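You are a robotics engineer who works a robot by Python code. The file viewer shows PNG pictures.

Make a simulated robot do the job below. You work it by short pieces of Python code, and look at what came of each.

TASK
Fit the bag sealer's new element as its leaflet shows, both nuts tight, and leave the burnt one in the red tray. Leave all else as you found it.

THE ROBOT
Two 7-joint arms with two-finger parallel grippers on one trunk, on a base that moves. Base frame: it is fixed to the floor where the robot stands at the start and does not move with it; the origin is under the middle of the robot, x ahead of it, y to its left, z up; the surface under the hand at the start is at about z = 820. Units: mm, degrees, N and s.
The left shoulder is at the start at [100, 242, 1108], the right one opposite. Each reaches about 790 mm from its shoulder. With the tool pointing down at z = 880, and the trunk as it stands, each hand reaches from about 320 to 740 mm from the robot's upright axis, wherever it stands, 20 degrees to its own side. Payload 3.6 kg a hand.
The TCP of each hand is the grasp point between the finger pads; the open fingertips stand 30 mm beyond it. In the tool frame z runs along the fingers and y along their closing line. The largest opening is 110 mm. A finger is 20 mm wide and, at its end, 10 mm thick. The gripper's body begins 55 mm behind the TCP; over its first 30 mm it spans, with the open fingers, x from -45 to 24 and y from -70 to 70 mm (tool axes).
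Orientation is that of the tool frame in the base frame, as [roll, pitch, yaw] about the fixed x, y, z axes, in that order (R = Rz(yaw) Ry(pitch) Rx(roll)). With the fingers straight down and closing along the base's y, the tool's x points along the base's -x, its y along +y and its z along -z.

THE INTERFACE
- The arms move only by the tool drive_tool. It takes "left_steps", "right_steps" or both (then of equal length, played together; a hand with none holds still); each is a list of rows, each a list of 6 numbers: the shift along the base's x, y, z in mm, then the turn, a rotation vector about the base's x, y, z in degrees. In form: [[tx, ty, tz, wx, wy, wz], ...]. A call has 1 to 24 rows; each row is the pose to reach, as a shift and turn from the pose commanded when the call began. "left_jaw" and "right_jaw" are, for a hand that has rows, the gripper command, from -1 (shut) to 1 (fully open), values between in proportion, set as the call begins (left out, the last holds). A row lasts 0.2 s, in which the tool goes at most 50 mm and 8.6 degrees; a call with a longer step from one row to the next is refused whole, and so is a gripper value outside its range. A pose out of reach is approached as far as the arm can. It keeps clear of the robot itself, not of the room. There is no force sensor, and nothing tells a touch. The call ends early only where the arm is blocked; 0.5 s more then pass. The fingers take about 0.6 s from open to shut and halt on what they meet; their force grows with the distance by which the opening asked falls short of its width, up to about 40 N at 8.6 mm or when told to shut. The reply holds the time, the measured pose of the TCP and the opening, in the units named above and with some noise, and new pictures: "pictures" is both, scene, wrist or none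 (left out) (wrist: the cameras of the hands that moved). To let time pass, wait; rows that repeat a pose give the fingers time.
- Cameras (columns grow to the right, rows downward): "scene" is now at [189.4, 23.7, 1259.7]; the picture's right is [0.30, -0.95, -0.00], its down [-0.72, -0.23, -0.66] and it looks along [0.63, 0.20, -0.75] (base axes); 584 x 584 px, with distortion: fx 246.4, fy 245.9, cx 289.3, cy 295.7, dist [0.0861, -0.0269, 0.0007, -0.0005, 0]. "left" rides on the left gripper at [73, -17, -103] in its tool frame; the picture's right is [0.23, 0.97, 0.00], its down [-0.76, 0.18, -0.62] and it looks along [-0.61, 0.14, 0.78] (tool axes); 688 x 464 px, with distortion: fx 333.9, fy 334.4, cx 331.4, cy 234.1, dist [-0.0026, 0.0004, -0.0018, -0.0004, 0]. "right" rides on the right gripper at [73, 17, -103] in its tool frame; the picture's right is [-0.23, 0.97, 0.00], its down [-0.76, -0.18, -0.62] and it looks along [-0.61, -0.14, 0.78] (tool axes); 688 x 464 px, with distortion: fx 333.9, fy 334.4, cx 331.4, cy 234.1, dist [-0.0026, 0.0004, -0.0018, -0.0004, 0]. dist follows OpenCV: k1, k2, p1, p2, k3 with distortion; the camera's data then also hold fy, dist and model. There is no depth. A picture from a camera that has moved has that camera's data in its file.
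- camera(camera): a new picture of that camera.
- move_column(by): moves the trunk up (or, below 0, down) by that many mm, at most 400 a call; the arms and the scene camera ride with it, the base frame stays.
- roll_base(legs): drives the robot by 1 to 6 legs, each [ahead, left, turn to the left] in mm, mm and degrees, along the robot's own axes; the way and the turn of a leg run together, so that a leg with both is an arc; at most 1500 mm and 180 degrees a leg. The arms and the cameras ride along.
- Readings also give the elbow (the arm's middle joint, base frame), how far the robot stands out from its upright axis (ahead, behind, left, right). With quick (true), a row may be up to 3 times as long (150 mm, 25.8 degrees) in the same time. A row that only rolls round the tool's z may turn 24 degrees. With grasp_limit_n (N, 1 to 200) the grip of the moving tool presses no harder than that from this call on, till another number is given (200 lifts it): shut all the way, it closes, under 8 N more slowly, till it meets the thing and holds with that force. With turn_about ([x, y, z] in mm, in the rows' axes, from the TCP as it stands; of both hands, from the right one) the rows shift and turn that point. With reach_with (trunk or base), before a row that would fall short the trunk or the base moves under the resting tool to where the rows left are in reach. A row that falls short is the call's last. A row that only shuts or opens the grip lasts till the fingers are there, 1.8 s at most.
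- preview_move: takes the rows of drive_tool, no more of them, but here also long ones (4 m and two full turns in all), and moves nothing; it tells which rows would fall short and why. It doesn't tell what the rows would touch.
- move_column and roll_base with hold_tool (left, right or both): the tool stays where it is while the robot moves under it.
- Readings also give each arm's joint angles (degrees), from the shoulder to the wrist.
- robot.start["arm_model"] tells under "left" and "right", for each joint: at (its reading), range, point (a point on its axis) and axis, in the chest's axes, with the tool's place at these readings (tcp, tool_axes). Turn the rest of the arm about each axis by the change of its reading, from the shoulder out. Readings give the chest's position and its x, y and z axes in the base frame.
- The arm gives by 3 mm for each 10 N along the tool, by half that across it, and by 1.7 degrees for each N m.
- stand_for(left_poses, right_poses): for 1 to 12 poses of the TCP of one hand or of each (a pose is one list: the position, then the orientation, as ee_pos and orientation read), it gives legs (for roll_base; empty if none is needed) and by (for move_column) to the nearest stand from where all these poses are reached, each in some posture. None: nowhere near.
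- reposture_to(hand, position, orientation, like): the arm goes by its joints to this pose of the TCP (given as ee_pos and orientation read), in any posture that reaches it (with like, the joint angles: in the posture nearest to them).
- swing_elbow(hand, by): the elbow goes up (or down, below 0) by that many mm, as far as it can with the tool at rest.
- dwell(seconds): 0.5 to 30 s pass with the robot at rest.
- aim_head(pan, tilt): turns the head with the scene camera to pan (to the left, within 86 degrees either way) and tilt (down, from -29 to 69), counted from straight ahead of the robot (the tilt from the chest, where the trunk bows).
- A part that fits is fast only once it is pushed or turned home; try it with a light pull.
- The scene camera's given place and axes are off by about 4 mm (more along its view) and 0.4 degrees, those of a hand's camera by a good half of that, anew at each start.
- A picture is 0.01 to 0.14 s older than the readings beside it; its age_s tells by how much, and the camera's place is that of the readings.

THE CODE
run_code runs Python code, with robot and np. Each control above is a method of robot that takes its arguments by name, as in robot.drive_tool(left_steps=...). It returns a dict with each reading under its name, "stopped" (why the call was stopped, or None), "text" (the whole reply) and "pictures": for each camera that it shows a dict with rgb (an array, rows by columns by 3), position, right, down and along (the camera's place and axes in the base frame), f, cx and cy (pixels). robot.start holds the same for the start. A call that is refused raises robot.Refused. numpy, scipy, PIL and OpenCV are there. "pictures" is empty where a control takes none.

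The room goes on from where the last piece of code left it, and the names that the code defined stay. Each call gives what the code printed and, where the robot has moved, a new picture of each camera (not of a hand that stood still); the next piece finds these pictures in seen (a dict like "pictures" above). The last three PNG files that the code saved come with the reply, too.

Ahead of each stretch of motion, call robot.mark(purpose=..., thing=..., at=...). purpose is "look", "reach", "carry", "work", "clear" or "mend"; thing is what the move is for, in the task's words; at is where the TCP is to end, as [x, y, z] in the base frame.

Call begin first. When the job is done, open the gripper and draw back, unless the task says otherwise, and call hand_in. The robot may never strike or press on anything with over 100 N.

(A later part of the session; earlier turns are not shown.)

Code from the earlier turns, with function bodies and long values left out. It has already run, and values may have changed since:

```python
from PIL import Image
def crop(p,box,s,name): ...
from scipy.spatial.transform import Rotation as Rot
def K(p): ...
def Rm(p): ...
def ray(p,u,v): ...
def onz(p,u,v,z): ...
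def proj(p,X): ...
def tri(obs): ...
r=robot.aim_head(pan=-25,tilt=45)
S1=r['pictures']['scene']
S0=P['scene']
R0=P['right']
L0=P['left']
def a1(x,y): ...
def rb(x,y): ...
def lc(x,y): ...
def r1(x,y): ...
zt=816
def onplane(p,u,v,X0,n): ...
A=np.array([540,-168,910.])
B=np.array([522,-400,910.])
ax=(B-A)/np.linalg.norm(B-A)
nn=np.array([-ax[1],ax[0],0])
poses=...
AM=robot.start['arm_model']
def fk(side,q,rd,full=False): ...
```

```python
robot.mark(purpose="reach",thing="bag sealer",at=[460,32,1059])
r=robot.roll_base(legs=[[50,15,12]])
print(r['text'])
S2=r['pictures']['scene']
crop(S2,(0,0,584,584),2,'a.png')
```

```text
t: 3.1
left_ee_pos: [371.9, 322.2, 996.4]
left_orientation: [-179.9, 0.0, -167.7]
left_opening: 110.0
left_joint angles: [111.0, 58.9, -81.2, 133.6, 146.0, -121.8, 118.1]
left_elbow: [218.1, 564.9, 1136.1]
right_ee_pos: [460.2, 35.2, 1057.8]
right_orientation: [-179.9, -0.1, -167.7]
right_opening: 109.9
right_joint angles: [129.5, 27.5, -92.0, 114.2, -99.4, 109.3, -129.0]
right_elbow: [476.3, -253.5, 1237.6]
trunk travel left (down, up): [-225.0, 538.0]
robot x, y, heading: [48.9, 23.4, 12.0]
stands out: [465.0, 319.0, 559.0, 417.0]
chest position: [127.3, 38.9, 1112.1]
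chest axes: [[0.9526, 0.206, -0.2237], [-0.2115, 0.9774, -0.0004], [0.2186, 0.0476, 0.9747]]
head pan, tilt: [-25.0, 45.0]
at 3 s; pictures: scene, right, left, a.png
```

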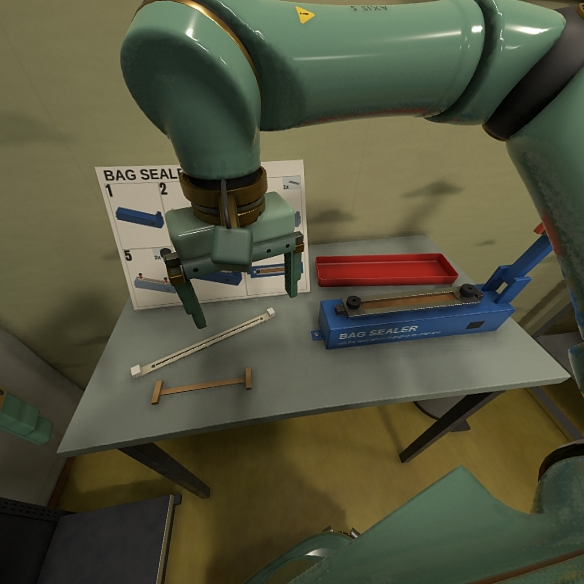

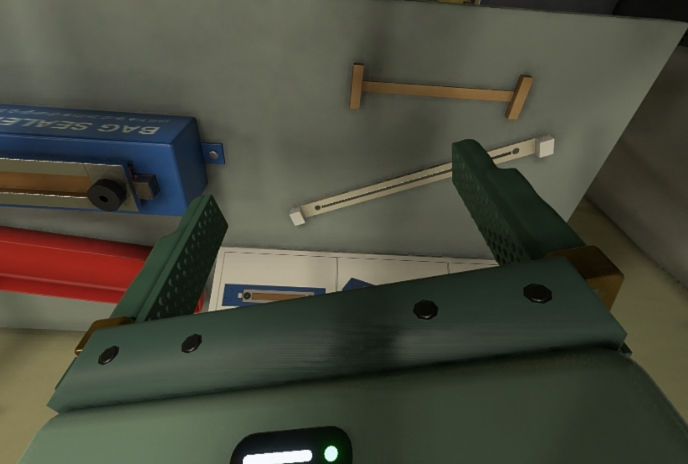

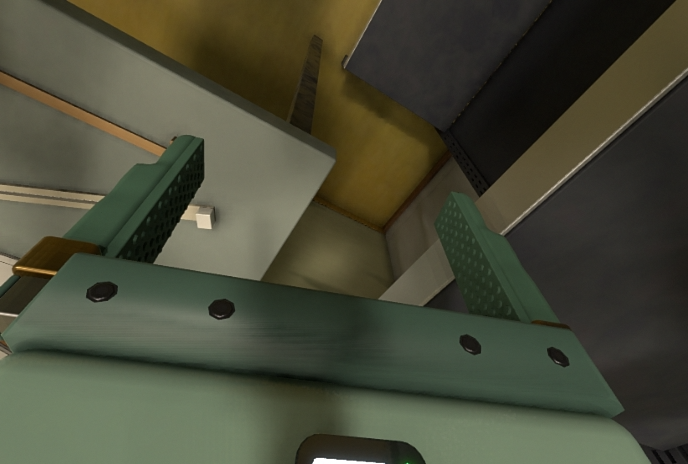

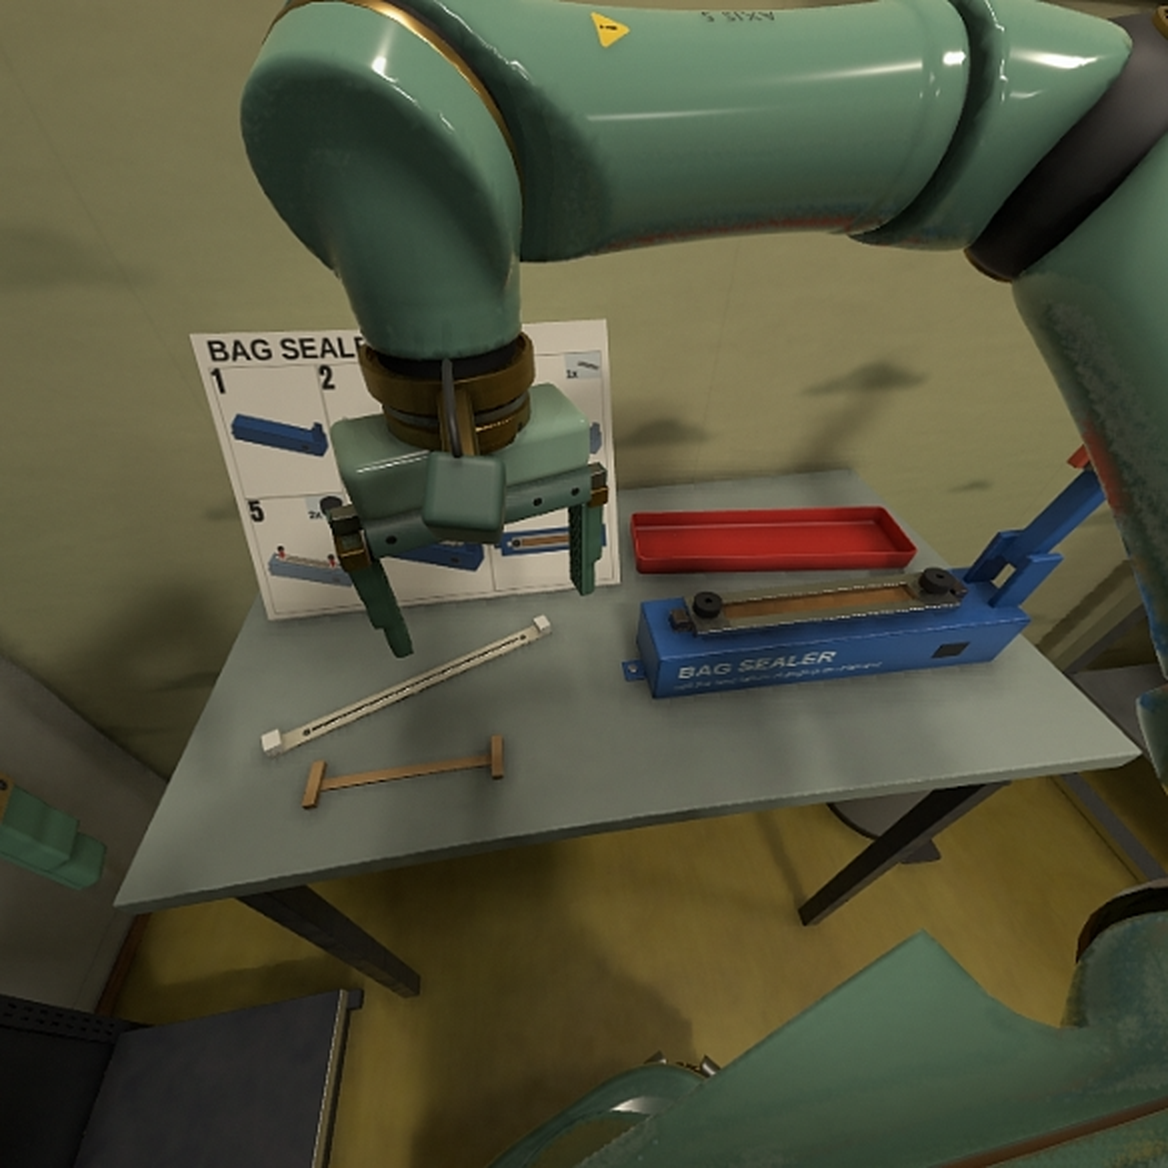

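```python
R2=seen['right'];L2=seen['left']
crop(R2,(0,90,240,240),6,'a.png')
crop(R2,(200,120,580,320),4,'b.png')
crop(S2,(400,200,584,360),7,'c.png')
pv=robot.preview_move(right_steps=[[80,-203,-70,0,0,-100]])
print(pv)
```

```text
{'stopped': None, 'text': 'every row is in reach', 'every row is in reach': '', 'pictures': {}}
at 3 s; pictures: scene, a.png, b.png, c.png
```

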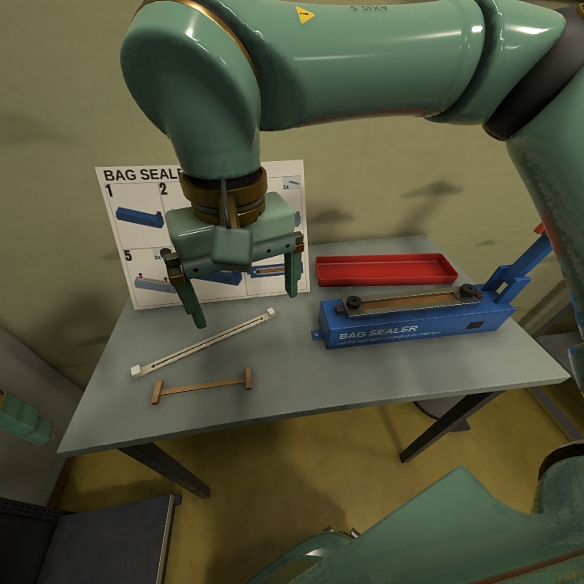

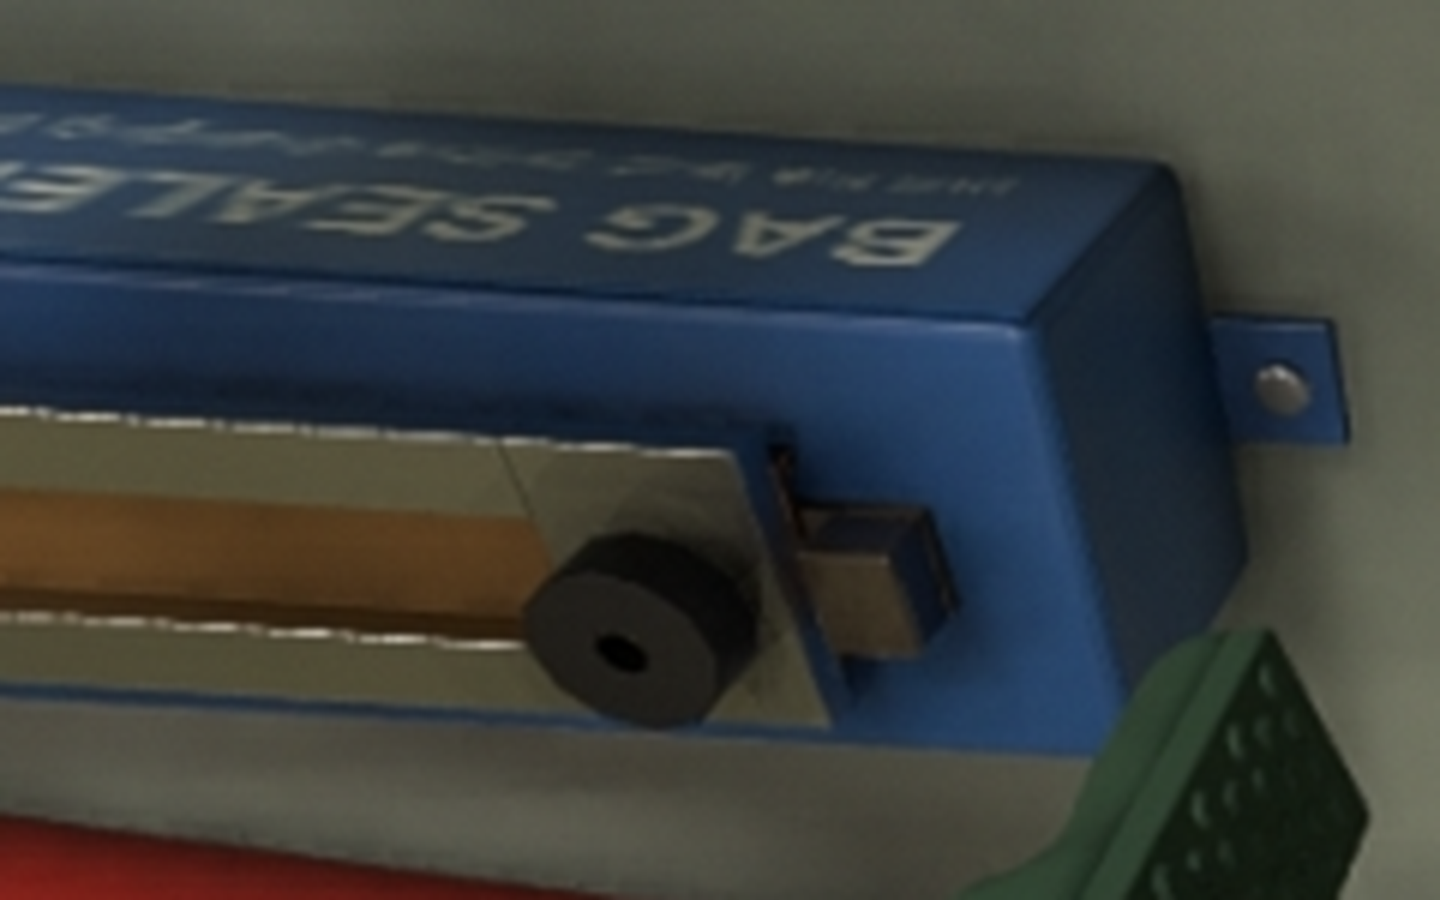

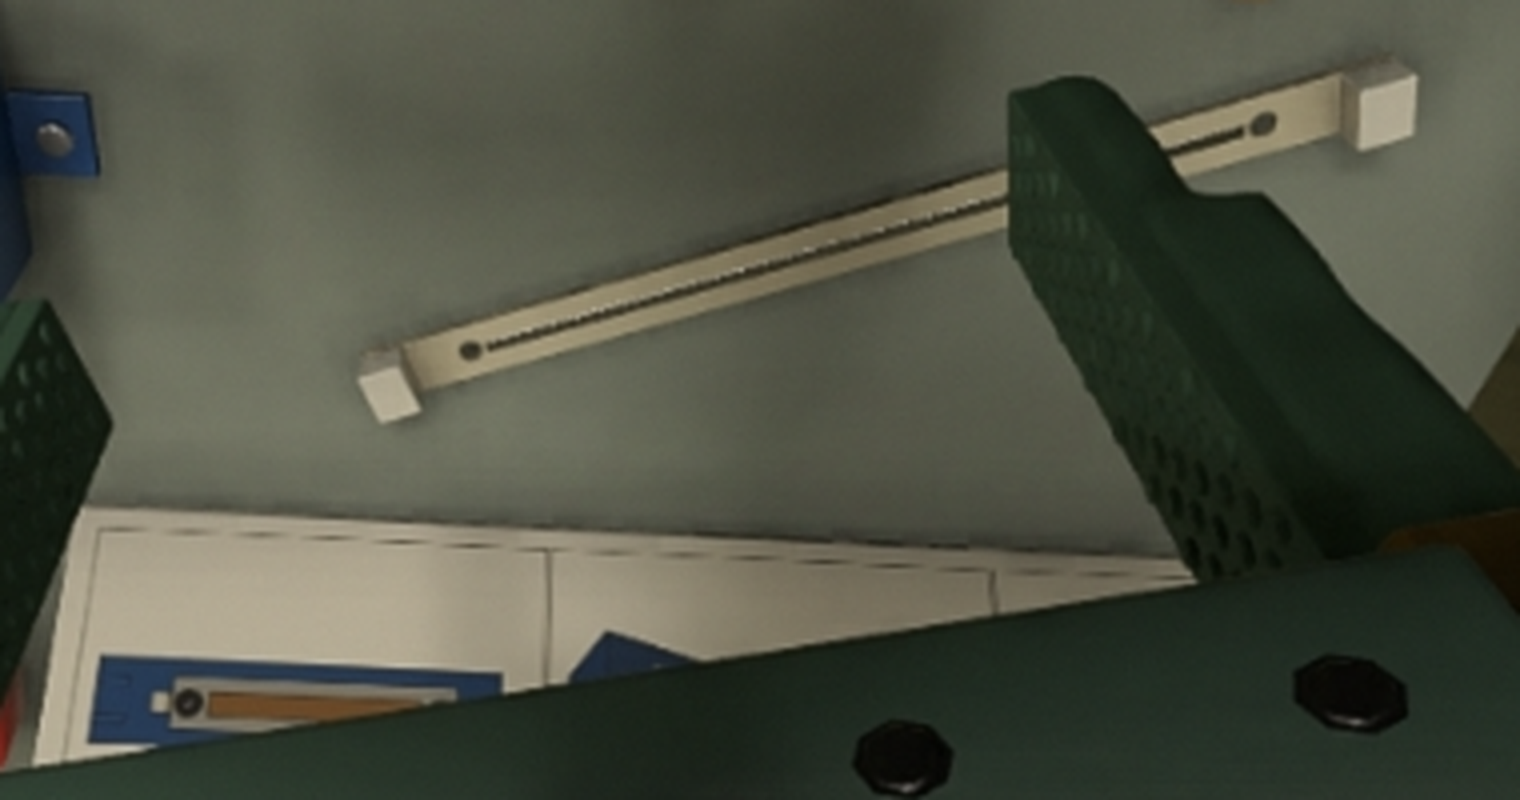

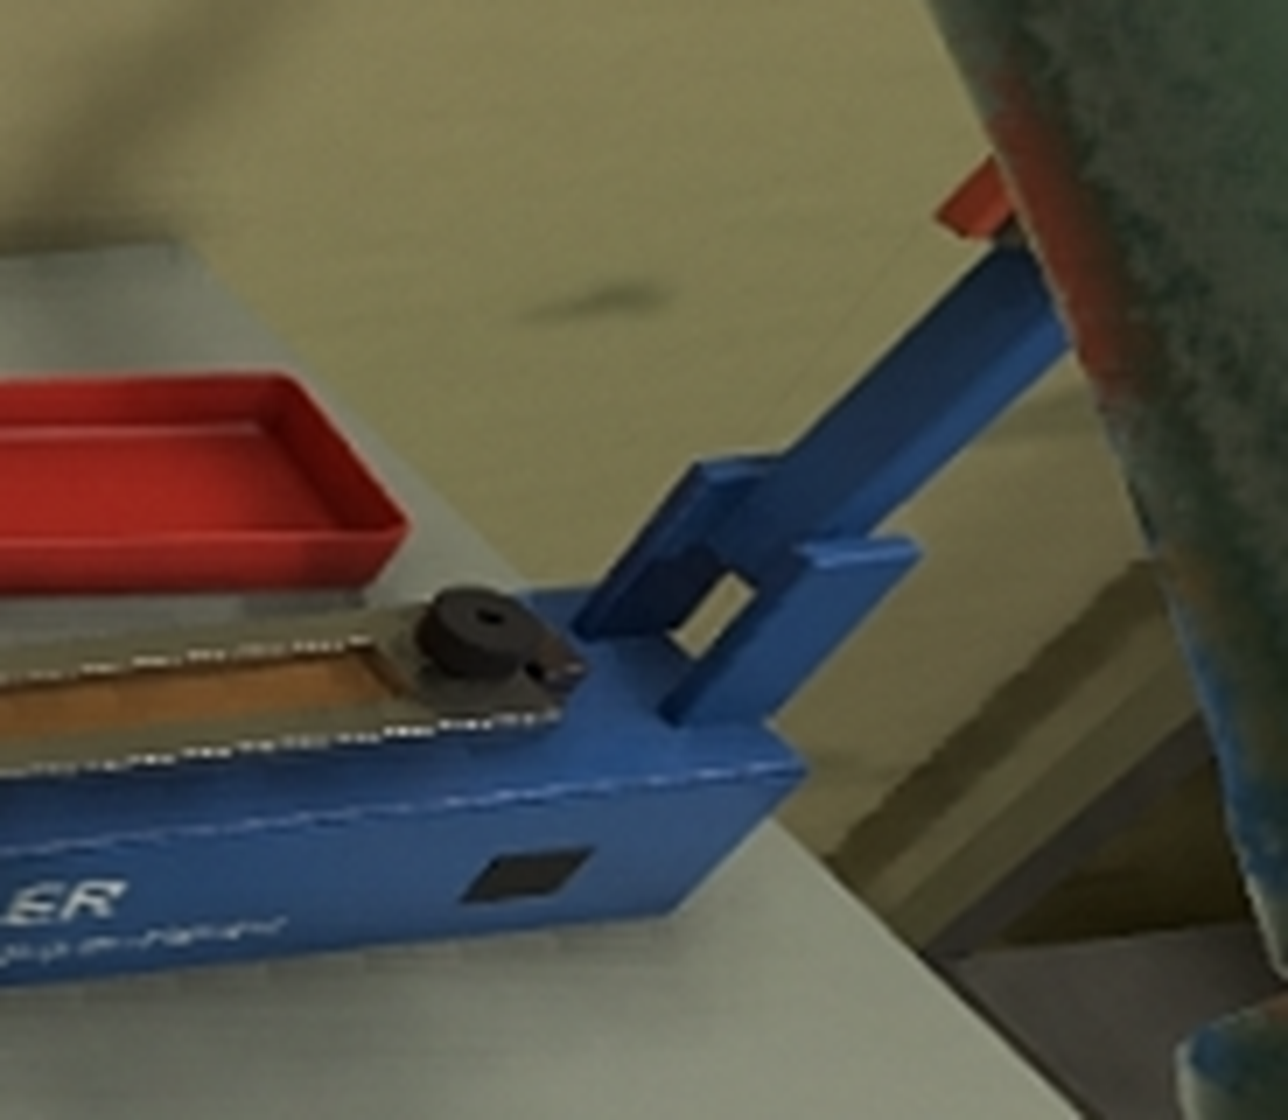

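```python
def px(p,x0,y0,s): return lambda x,y:(p,x0+x/s-.5,y0+y/s-.5)
ra=px(R2,0,90,6);rbb=px(R2,200,120,4);sc=px(S2,400,200,7)
print('nutL',tri([ra(623,653),r1(1092,512)]))
print('screw',tri([ra(1282,390),r1(1354,270)]))
print('frameFL',tri([ra(735,453),r1(1140,387)]))
print('frameBL',tri([ra(832,724),r1(1180,528)]))
print('bodyFLtop',tri([ra(1027,325),r1(1283,287)]))
print('holeR',tri([rbb(470,350),rb(226,932)]))
print('holeL',tri([rbb(1263,124),rb(1261,486),lc(1073,675)]))
print('nutR',tri([sc(491,616),a1(1010,296),r1(241,603)]))
print('padbot',tri([sc(935,216),(S1,370+234/6-.5,100+643/6-.5)]))
def Rof(o): return Rot.from_euler('xyz',o,degrees=True).as_matrix()
def iksim(side,q,rd,poses):
    q=np.array(q,float);out=[]
    for p,Rg in poses:
        for it in range(6):
            t,Rt=fk(side,q,rd);e=np.r_[p-t,200*Rot.from_matrix(Rg@Rt.T).as_rotvec()]
            J=np.zeros((6,7))
            for i in range(7):
                q2=q.copy();q2[i]+=.01;t2,R2_=fk(side,q2,rd);J[:,i]=np.r_[t2-t,200*Rot.from_matrix(R2_@Rt.T).as_rotvec()]/.01
            q+=np.linalg.pinv(J)@e
        out.append((q.copy(),fk(side,q,rd,True)[2][3]))
    return out
p0=np.array(r['right_ee_pos']);p1=np.array([540,-168,985.])
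for q,e in iksim('right',r['right_joint angles'],r,[(p0+(p1-p0)*s,Rof([180,0,192-100*s])) for s in np.linspace(0,1,11)]): print(q,e)
```

```text
nutL (array([ 540.8, -167.3,  913.4]), [array([ 0.1, -0.2]), array([-0. ,  0.1])])
screw (array([546.6, -99.7, 815.2]), [array([-0., -0.]), array([-0.,  0.])])
frameFL (array([ 516.9, -148.7,  898. ]), [array([ 0.1, -0.2]), array([-0.1,  0.2])])
frameBL (array([ 564.4, -152.8,  897.8]), [array([-0.1,  0.1]), array([ 0. , -0.1])])
bodyFLtop (array([ 506.2, -109.8,  881. ]), [array([-0.3,  0.6]), array([ 0.1, -0.6])])
holeR (array([617.1,  12.9, 816.4]), [array([ 0. , -0.1]), array([-0.1,  0.1])])
holeL (array([544.9, 232.3, 819. ]), [array([-0.1, -0.1]), array([0.2, 0.5]), array([ 0. , -0.3])])
nutR (array([ 527.6, -412.2,  908.3]), [array([-1.6,  0.8]), array([0.3, 0.4]), array([-2.6,  2.4])])
padbot (array([ 520.8, -449.4, 1037.4]), [array([-0.2,  0.4]), array([ 0.1, -0.3])])
[ 129.3   27.4  -92.1  114.1  -99.6  109.1 -128.7] [ 476.3 -253.6 1236.4]
[ 128.7   31.4  -92.9  116.3 -100.8  109.3 -120.7] [ 474.4 -274.3 1229.1]
[ 128.    35.4  -93.8  118.1 -102.2  109.6 -113. ] [ 470.9 -294.6 1221.5]
[ 127.4   39.3  -94.7  119.6 -103.6  109.9 -105.7] [ 466.  -314.4 1213.7]
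[ 126.8   43.2  -95.6  120.7 -105.2  110.3  -98.7] [ 459.7 -333.4 1205.7]
[ 126.2   47.   -96.6  121.5 -106.9  110.7  -92. ] [ 452.2 -351.5 1197.6]
[ 125.6   50.7  -97.5  121.9 -108.6  111.1  -85.5] [ 443.7 -368.5 1189.5]
[ 125.    54.3  -98.4  122.  -110.4  111.6  -79.2] [ 434.4 -384.3 1181.4]
[ 124.4   57.8  -99.2  121.7 -112.2  112.   -73.1] [ 424.5 -398.7 1173.5]
[ 123.7   61.1 -100.   121.1 -113.9  112.3  -67.1] [ 414.3 -411.6 1165.8]
[ 122.9   64.1 -100.6  120.1 -115.6  112.6  -61.2] [ 404.1 -423.  1158.4]
at 3 s; pictures: none, as the robot has not moved
```

```python
from scipy.spatial.transform import Slerp
last=r
CMD={'right':[np.array(r['right_ee_pos'],float),Rof(r['right_orientation'])],'left':[np.array(r['left_ee_pos'],float),Rof(r['left_orientation'])]}
def jaw(mm): return float(np.clip(mm/55-1,-1,1))
def Rd(yaw,tilt=0):
    # tool down with given yaw; tilt>0 leans the hand's body toward its camera side (+x tool)
    return Rof([180,0,yaw])@Rot.from_euler('y',-tilt,degrees=True).as_matrix()
def yawof(Rm_): return np.degrees(np.arctan2(Rm_[1,0],Rm_[0,0]))
def show(rd,side='right'):
    print('t',rd['t'],'stopped',rd['stopped'],'pos',rd[side+'_ee_pos'],'ori',rd[side+'_orientation'],'open',rd[side+'_opening'],'\n  q',rd[side+'_joint angles'],'elbow',rd[side+'_elbow'],'cmd',CMD[side][0])
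def rows_of(poses,side):
    p0,R0_=CMD[side]
    return [list(map(float,np.r_[p-p0,Rot.from_matrix(Rg@R0_.T).as_rotvec(degrees=True)])) for p,Rg in poses]
def play(poses,jw=None,side='right',pictures='none',**kw):
    global last
    for i in range(0,len(poses),24):
        ch=poses[i:i+24];a={side+'_steps':rows_of(ch,side)}
        if jw is not None: a[side+'_jaw']=jaw(jw)
        if pictures!='none' and i+24>=len(poses): a['pictures']=pictures
        last=robot.drive_tool(**a,**kw)
        CMD[side]=[np.array(ch[-1][0],float),ch[-1][1]]
        if last['stopped']:
            print('STOPPED',last['text']);break
    show(last,side);return last
def seg(pa,Ra,pb,Rb,step=35,ang=8,n=None):
    pa=np.array(pa,float);pb=np.array(pb,float)
    rv=Rot.from_matrix(Rb@Ra.T).as_rotvec()
    if n is None: n=max(1,int(np.ceil(np.linalg.norm(pb-pa)/step)),int(np.ceil(np.degrees(np.linalg.norm(rv))/ang)))
    return [(pa+(pb-pa)*s,Rot.from_rotvec(rv*s).as_matrix()@Ra) for s in np.arange(1,n+1)/n]
def path(*wps,side='right'):
    p,Rr=CMD[side];out=[]
    for w in wps:
        Rn=Rr if w[1] is None else w[1]
        out+=seg(p,Rr,w[0],Rn,*w[2:]);p,Rr=np.array(w[0],float),Rn
    return out
robot.mark(purpose="reach",thing="left nut",at=[541,-167,932])
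r=play(path(([525,-125,1000],Rd(92))),jw=52,pictures='both')
R3=r['pictures']['right'];S3=r['pictures']['scene']
```

```text
t 6.8 stopped None pos [525.9, -126.9, 1001.2] ori [-179.8, 0.1, 92.0] open 52.0 
  q [122.6, 57.6, -96.9, 121.4, -113.3, 113.9, -53.8] elbow [429.2, -400.0, 1168.5] cmd [ 525. -125. 1000.]
at 7 s; pictures: scene, right
```

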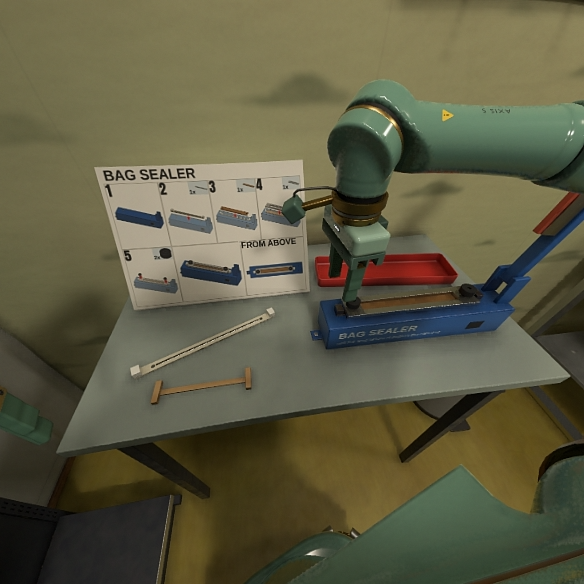

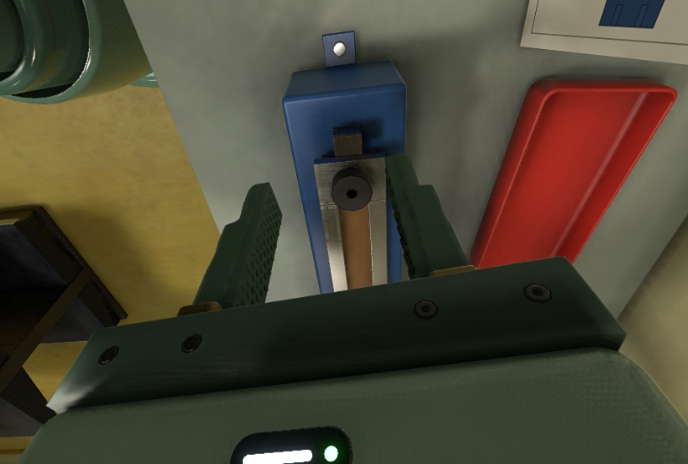

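```python
crop(S3,(90,155,320,315),6,'a.png')
crop(R3,(270,20,430,300),5,'b.png')
print(S3['position'],S2['position'],R3['position'])
```

```text
[ 239.7   26.2 1265. ] [ 240.2   27.  1264.9] [ 540.8  -53.4 1102.9]
at 7 s; pictures: a.png, b.png
```

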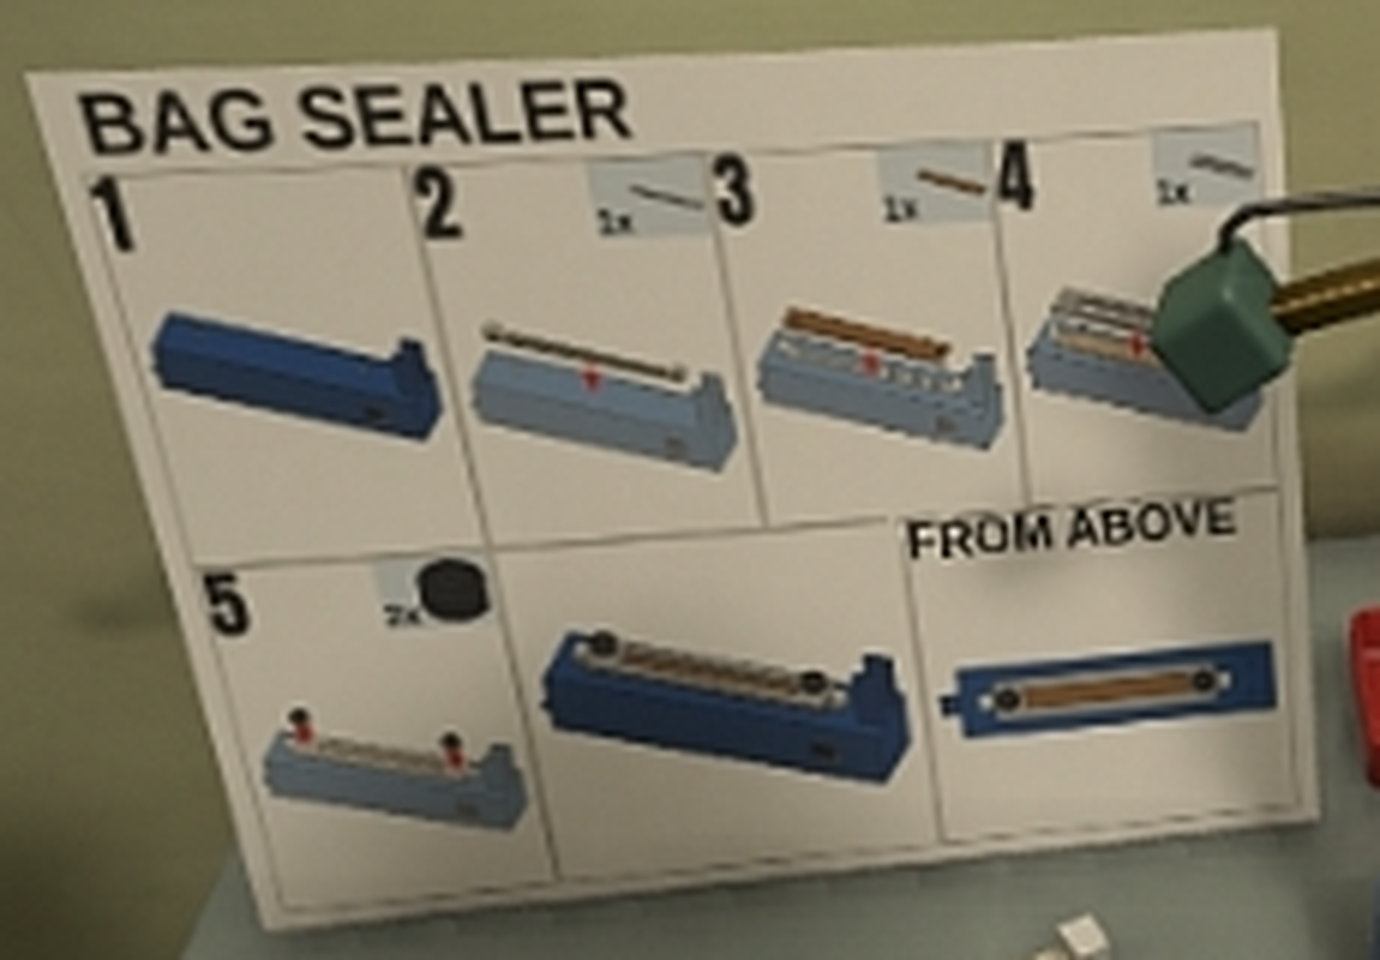

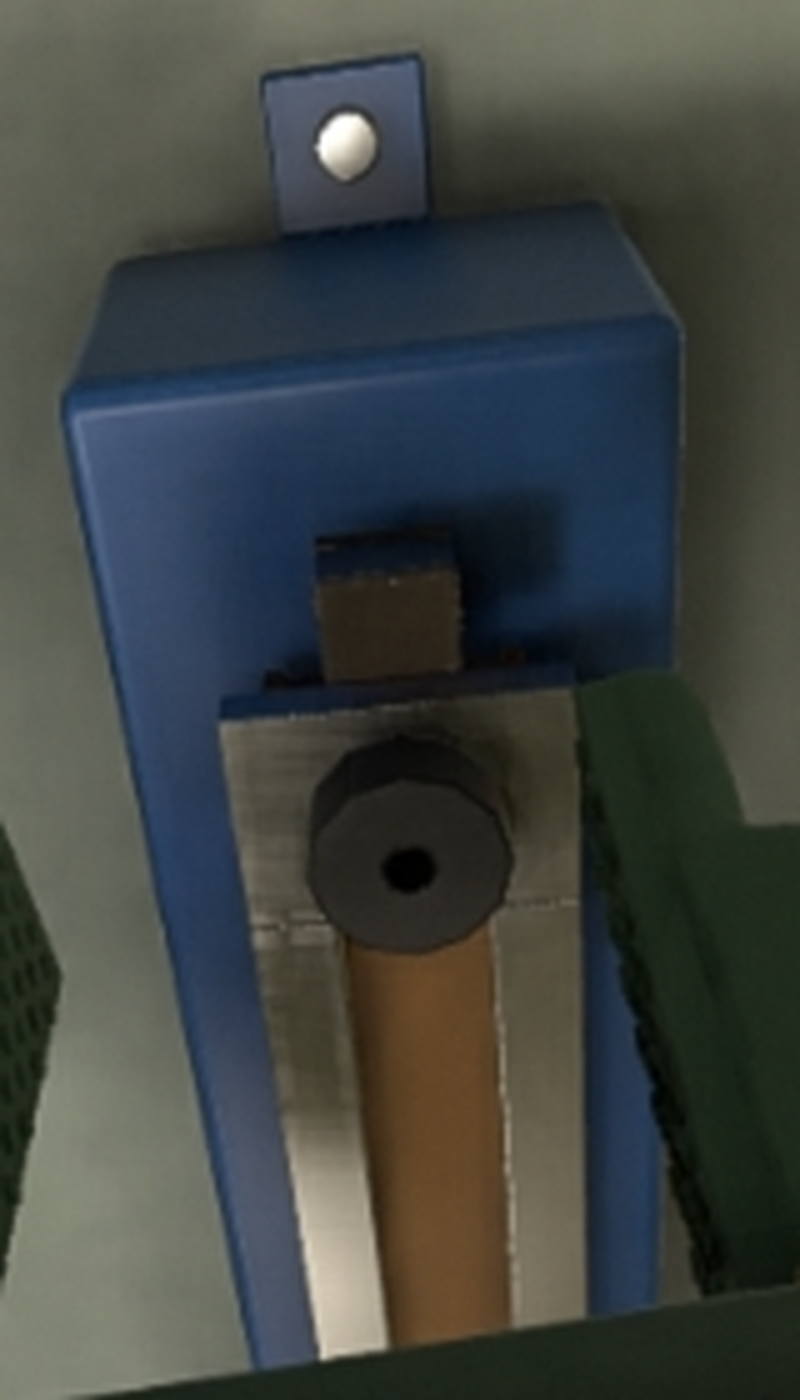

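```python
r3=px(R3,270,20,5)
print('nutL',tri([ra(623,653),r1(1092,512),r3(408,869)]))
print('screw',tri([ra(1282,390),r1(1354,270),r3(347,145)]))
print('frameFL',tri([ra(735,453),r1(1140,387),r3(221,722)]))
print('frameBL',tri([ra(832,724),r1(1180,528),r3(577,686)]))
print('blk top',tri([ra(887,556),r3(318,583)]),tri([ra(918,655),r3(457,572)]))
print('body',tri([ra(1027,325),r1(1283,287),r3(66,405)]))
print('nut dia',onz(*r3(308,870),913),onz(*r3(513,860),913))
for i in range(4):
    c=robot.camera(camera='right');print({k:v for k,v in c.items() if k not in ('pictures','text')})
```

```text
nutL (array([ 532.6, -161.6,  924.3]), [array([-4.6, -1.6]), array([1.1, 0.7]), array([ 1.5, -3.4])])
screw (array([538.1, -97.4, 829.7]), [array([-3.5, -1.6]), array([0.6, 0.2]), array([ 1.6, -4.4])])
frameFL (array([ 511.3, -145.5,  907. ]), [array([-4.1, -1.4]), array([0.3, 0.8]), array([ 0.9, -4.3])])
frameBL (array([ 556.6, -149. ,  907.5]), [array([-4. , -0.9]), array([0.5, 0.3]), array([ 1.4, -4.2])])
blk top (array([ 527.1, -128.4,  910.1]), [array([-3.8, -0.3]), array([ 0.7, -4.9])]) (array([ 543.6, -129.9,  910.1]), [array([-3.9, -0.3]), array([ 0.9, -5.3])])
body (array([ 500.1, -107.6,  891.8]), [array([-4.8, -1. ]), array([ 0.5, -0.1]), array([ 1.1, -5.5])])
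nut dia [ 517.6 -168.5  913. ] [ 544.5 -172.1  913. ]
{'stopped': None, 'taken': ''}
{'stopped': None, 'taken': ''}
{'stopped': None, 'taken': ''}
{'stopped': None, 'taken': ''}
at 7 s; pictures: none, as the robot has not moved
```

```python
print('nutL',tri([ra(623,653),r3(408,869)]),tri([r1(1092,512),r3(408,869)]))
print('screw',tri([ra(1282,390),r3(347,145)]),tri([r1(1354,270),r3(347,145)]))
print('frameFL',tri([ra(735,453),r3(221,722)]),tri([r1(1140,387),r3(221,722)]))
print('frameBL',tri([ra(832,724),r3(577,686)]))
print(r['text'])
np.set_printoptions(precision=3,suppress=True)
for p in (R0,R2,R3): print({k:v for k,v in p.items() if k!='rgb'})
def tool_pts(rd,pts,side='right'):
    return np.array(rd[side+'_ee_pos'])+np.array(pts,float)@Rof(rd[side+'_orientation']).T
print(Rof(r['right_orientation']).T@(R3['position']-r['right_ee_pos']))
print(proj(R3,tool_pts(r,[[10,26,30],[-10,26,30],[10,-26,30],[-10,-26,30]])))
print(proj(R0,tool_pts(robot.start,[[10,55,30],[-10,55,30],[10,-55,30],[-10,-55,30]])))
np.set_printoptions(precision=1,suppress=True)
crop(R3,(220,130,460,290),6,'a.png')
crop(R0,(170,120,530,270),4,'b.png')
```

```text
nutL (array([ 532.1, -158.7,  928. ]), [array([-3.7,  0.2]), array([ 0.4, -4.2])]) (array([ 531.2, -162.7,  925.1]), [array([-0.5,  0.3]), array([-0.3, -0.9])])
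screw (array([537.9, -96.5, 831.8]), [array([-3.3, -1. ]), array([ 1.1, -5.2])]) (array([536.4, -98.7, 831.9]), [array([-0.8,  0.3]), array([-0.3, -1.4])])
frameFL (array([ 511.4, -144.3,  909.1]), [array([-3.9, -0.1]), array([ 0.5, -4.5])]) (array([ 510.2, -146.4,  908. ]), [array([-1.1,  0.7]), array([-0.6, -1.9])])
frameBL (array([ 556.1, -147.5,  909.8]), [array([-3.6, -0. ]), array([ 0.8, -4.7])])
t: 6.8
left_ee_pos: [371.8, 321.1, 996.6]
left_orientation: [180.0, 0.0, -167.9]
left_opening: 110.0
left_joint angles: [111.0, 58.9, -81.2, 133.6, 146.0, -121.8, 118.1]
left_elbow: [218.1, 564.9, 1136.1]
right_ee_pos: [525.9, -126.9, 1001.2]
right_orientation: [-179.8, 0.1, 92.0]
right_opening: 52.0
right_joint angles: [122.6, 57.6, -96.9, 121.4, -113.3, 113.9, -53.8]
right_elbow: [429.2, -400.0, 1168.5]
right joints allow a turn about the tool's z of: [250.0, -120.0]
trunk travel left (down, up): [-225.0, 538.0]
robot x, y, heading: [48.7, 23.3, 12.0]
stands out: [494.0, 319.0, 559.0, 555.0]
chest position: [128.0, 36.9, 1112.1]
chest axes: [[0.9528, 0.2057, -0.2233], [-0.211, 0.9775, 0.0], [0.2183, 0.0471, 0.9747]]
head pan, tilt: [-25.0, 45.0]
{'position': array([ 333.2,  -58.3, 1161.2]), 'right': array([ 0.226,  0.974, -0.   ]), 'down': array([ 0.763, -0.177,  0.622]), 'along': array([ 0.606, -0.141, -0.783]), 'f': 333.9, 'cx': 331.4, 'cy': 234.1, 'fy': 334.4, 'dist': array([-0.003,  0.   , -0.002, -0.   ,  0.   ]), 'model': 'radial', 'age_s': 0.038}
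{'position': array([ 387.1,   34.6, 1161.2]), 'right': array([ 0.015,  1.   , -0.001]), 'down': array([ 0.784, -0.011,  0.621]), 'along': array([ 0.621, -0.011, -0.784]), 'f': 333.9, 'cx': 331.4, 'cy': 234.1, 'fy': 334.4, 'dist': array([-0.003,  0.   , -0.002, -0.   ,  0.   ]), 'model': 'radial', 'age_s': 0.054}
{'position': array([ 540.8,  -53.4, 1102.9]), 'right': array([ 0.982, -0.191, -0.003]), 'down': array([-0.147, -0.767,  0.625]), 'along': array([-0.122, -0.613, -0.781]), 'f': 333.9, 'cx': 331.4, 'cy': 234.1, 'fy': 334.4, 'dist': array([-0.003,  0.   , -0.002, -0.   ,  0.   ]), 'model': 'radial', 'age_s': 0.039}
[  72.758   17.1   -101.887]
[[385.81  148.453]
 [391.342 188.847]
 [268.224 173.5  ]
 [282.485 210.139]]
[[459.713 132.143]
 [459.354 174.974]
 [210.327 185.329]
 [228.564 220.119]]
at 7 s; pictures: a.png, b.png
```

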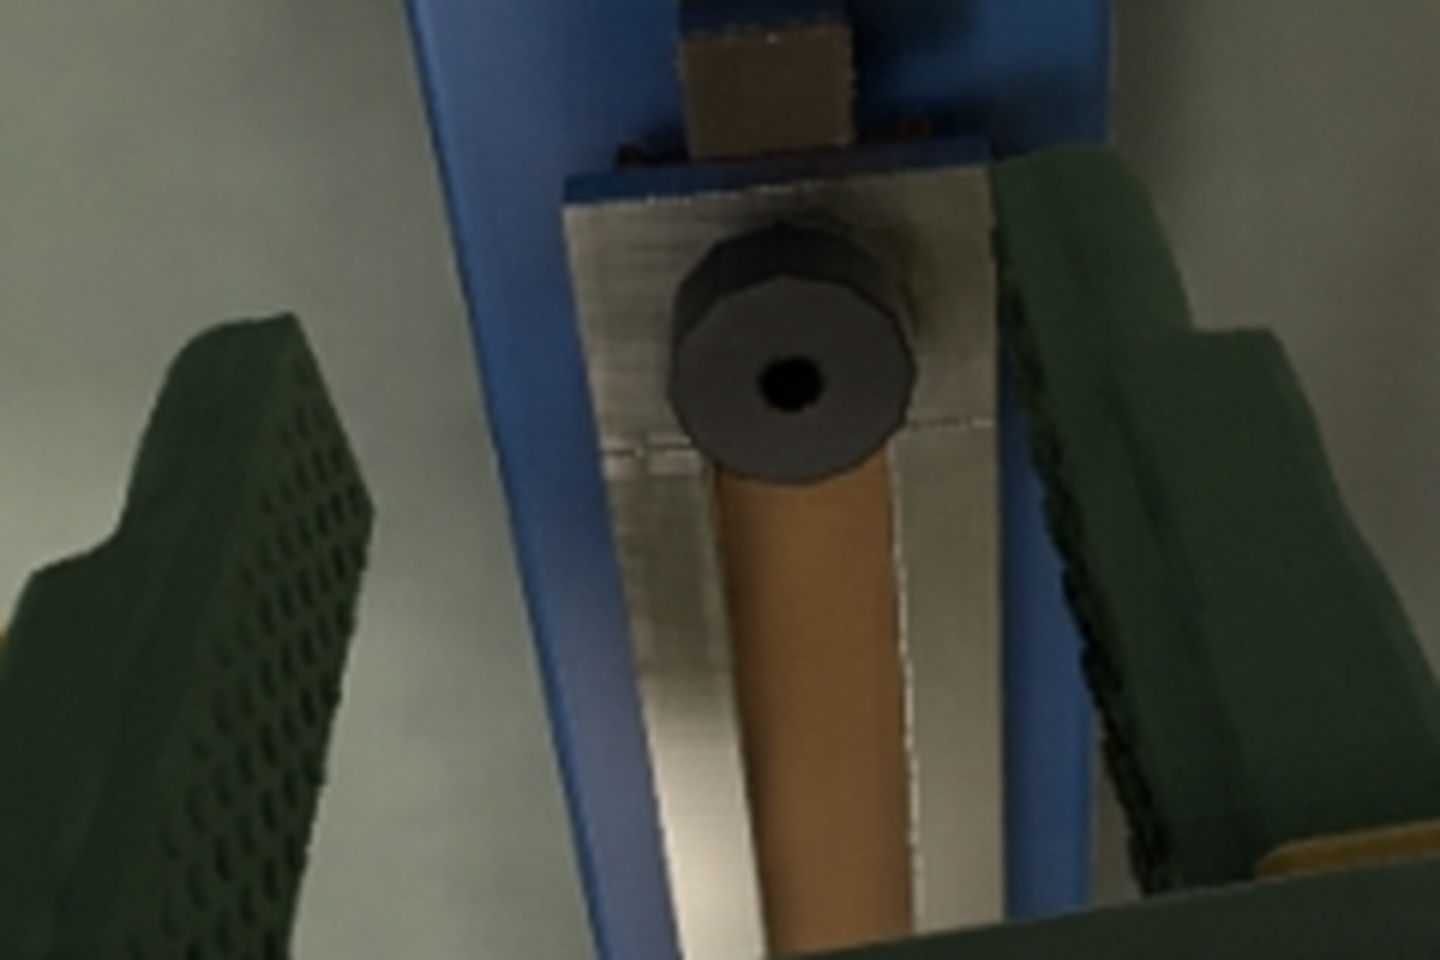

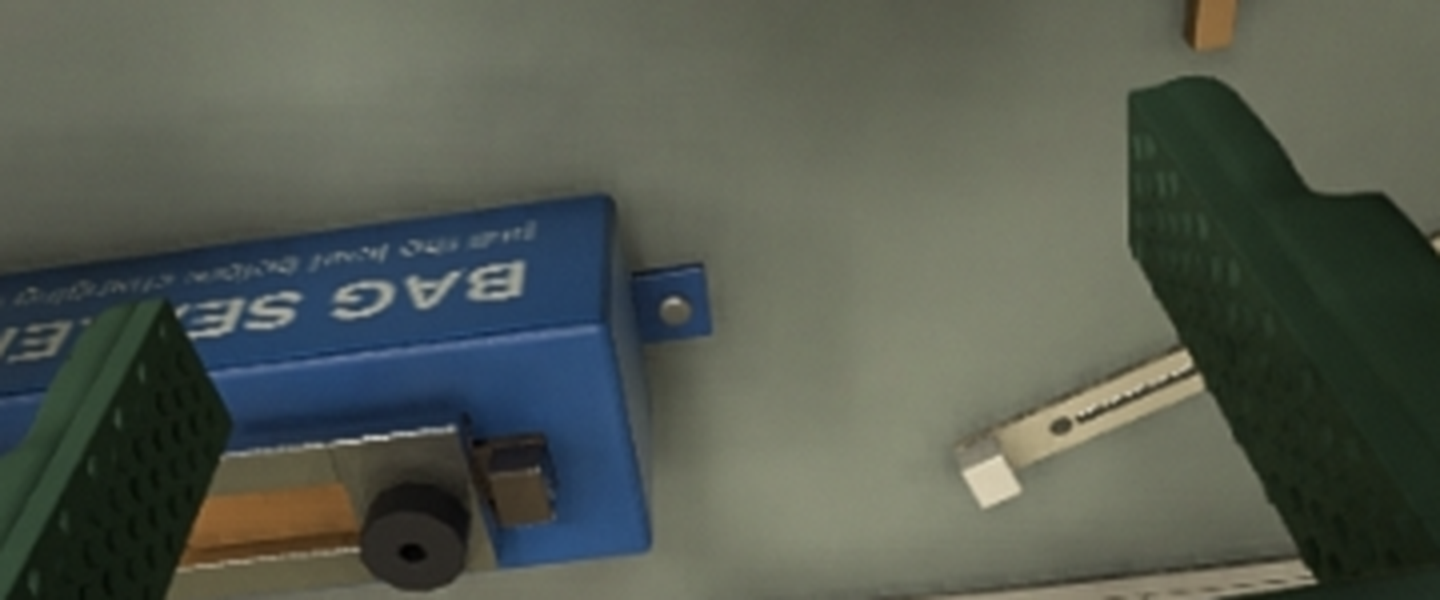

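```python
RD={id(R0):robot.start,id(R2):None}
r3_=r
r=play(path(([533,-158,982],Rd(5))),pictures='wrist');R4=r['pictures']['right'];r4_=r
r=play(path(([535,-165,968],Rd(-85))),pictures='both');R5=r['pictures']['right'];r5_=r;S5=r['pictures']['scene']
print(r['text'])
Image.fromarray(R4['rgb']).resize((1376,928),Image.LANCZOS).save('a.png')
Image.fromarray(R5['rgb']).resize((1376,928),Image.LANCZOS).save('b.png')
```

```text
t 9.4 stopped None pos [531.9, -158.7, 982.8] ori [-179.9, 0.1, 4.7] open 52.0 
  q [114.3, 63.4, -90.5, 121.6, -120.0, 117.7, 26.5] elbow [410.5, -418.2, 1139.4] cmd [ 533. -158.  982.]
t 12.2 stopped None pos [534.6, -166.2, 969.1] ori [179.7, 0.0, -85.2] open 52.0 
  q [101.9, 64.4, -78.6, 122.0, -127.2, 123.2, 112.7] elbow [409.9, -423.2, 1109.2] cmd [ 535. -165.  968.]
t: 12.2
left_ee_pos: [371.8, 321.0, 996.7]
left_orientation: [180.0, 0.0, -167.9]
left_opening: 110.0
left_joint angles: [110.9, 58.9, -81.2, 133.6, 145.9, -121.7, 118.0]
left_elbow: [219.7, 563.8, 1136.5]
right_ee_pos: [534.6, -166.2, 969.1]
right_orientation: [179.7, 0.0, -85.2]
right_opening: 52.0
right_joint angles: [101.9, 64.4, -78.6, 122.0, -127.2, 123.2, 112.7]
right_elbow: [409.9, -423.2, 1109.2]
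right joints allow a turn about the tool's z of: [80.0, -290.0]
trunk travel left (down, up): [-225.0, 538.0]
robot x, y, heading: [48.7, 23.3, 12.0]
stands out: [494.0, 319.0, 558.0, 579.0]
chest position: [127.9, 36.8, 1112.5]
chest axes: [[0.9529, 0.2058, -0.2228], [-0.211, 0.9775, 0.0001], [0.2178, 0.0469, 0.9749]]
head pan, tilt: [-25.0, 45.0]
at 12 s; pictures: scene, right, a.png, b.png
```

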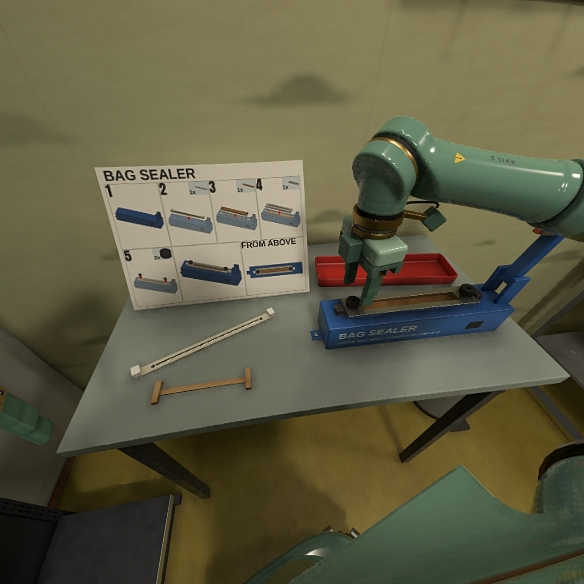

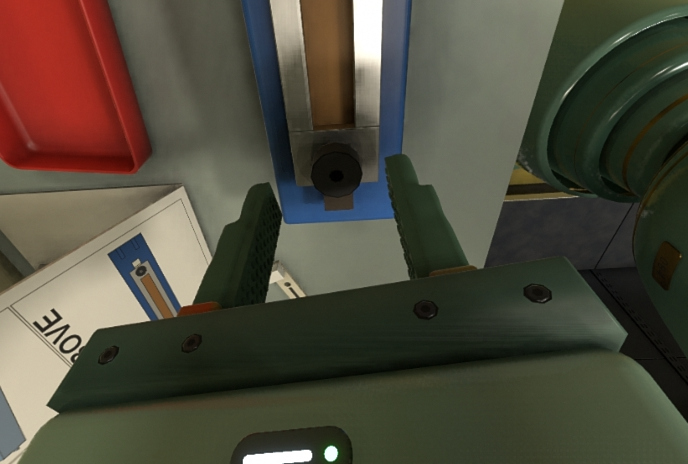

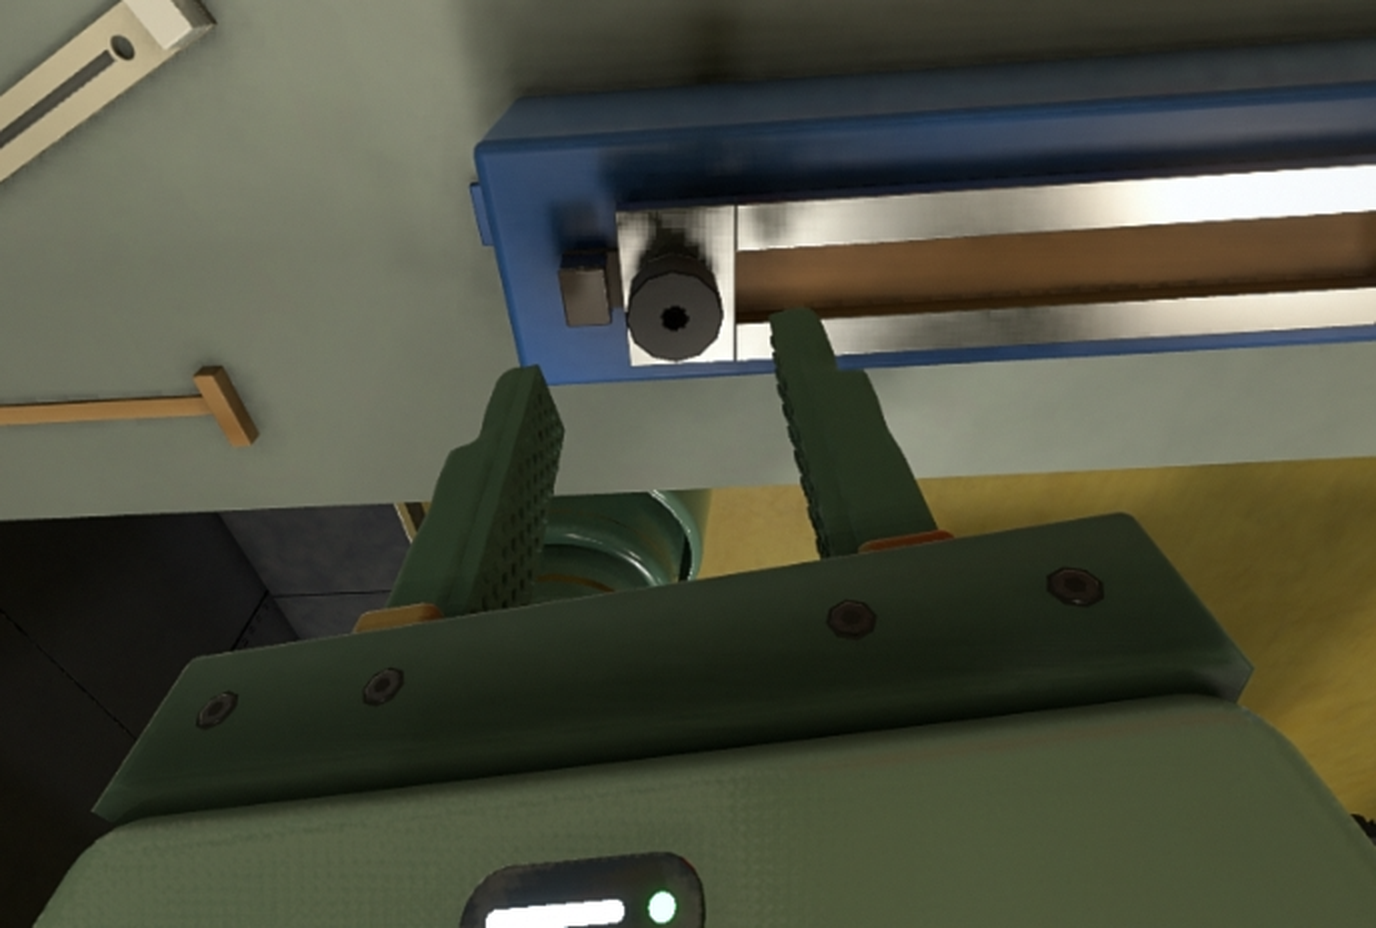

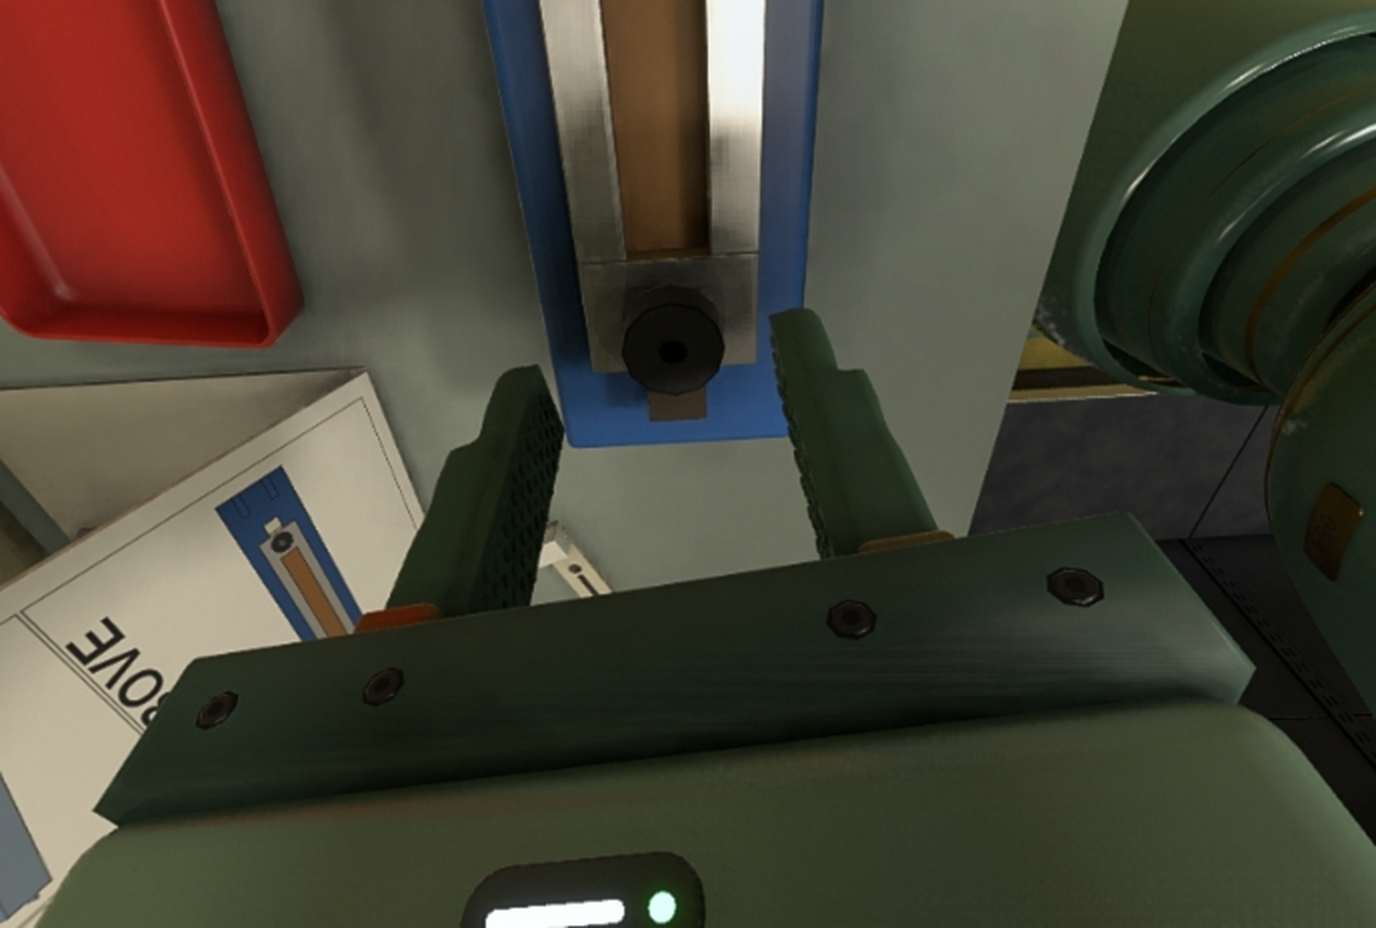

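```python
def cropg(p,box,s,name,g=1.0):
    im=Image.fromarray((255*(p['rgb']/255.)**g).astype(np.uint8)).crop(box)
    im.resize((int(im.width*s),int(im.height*s)),Image.BICUBIC).save(name)
cropg(R4,(230,60,410,200),8,'a.png',.7)
cropg(R5,(260,110,420,230),8,'b.png',.6)
```

```text
at 12 s; pictures: a.png, b.png
```

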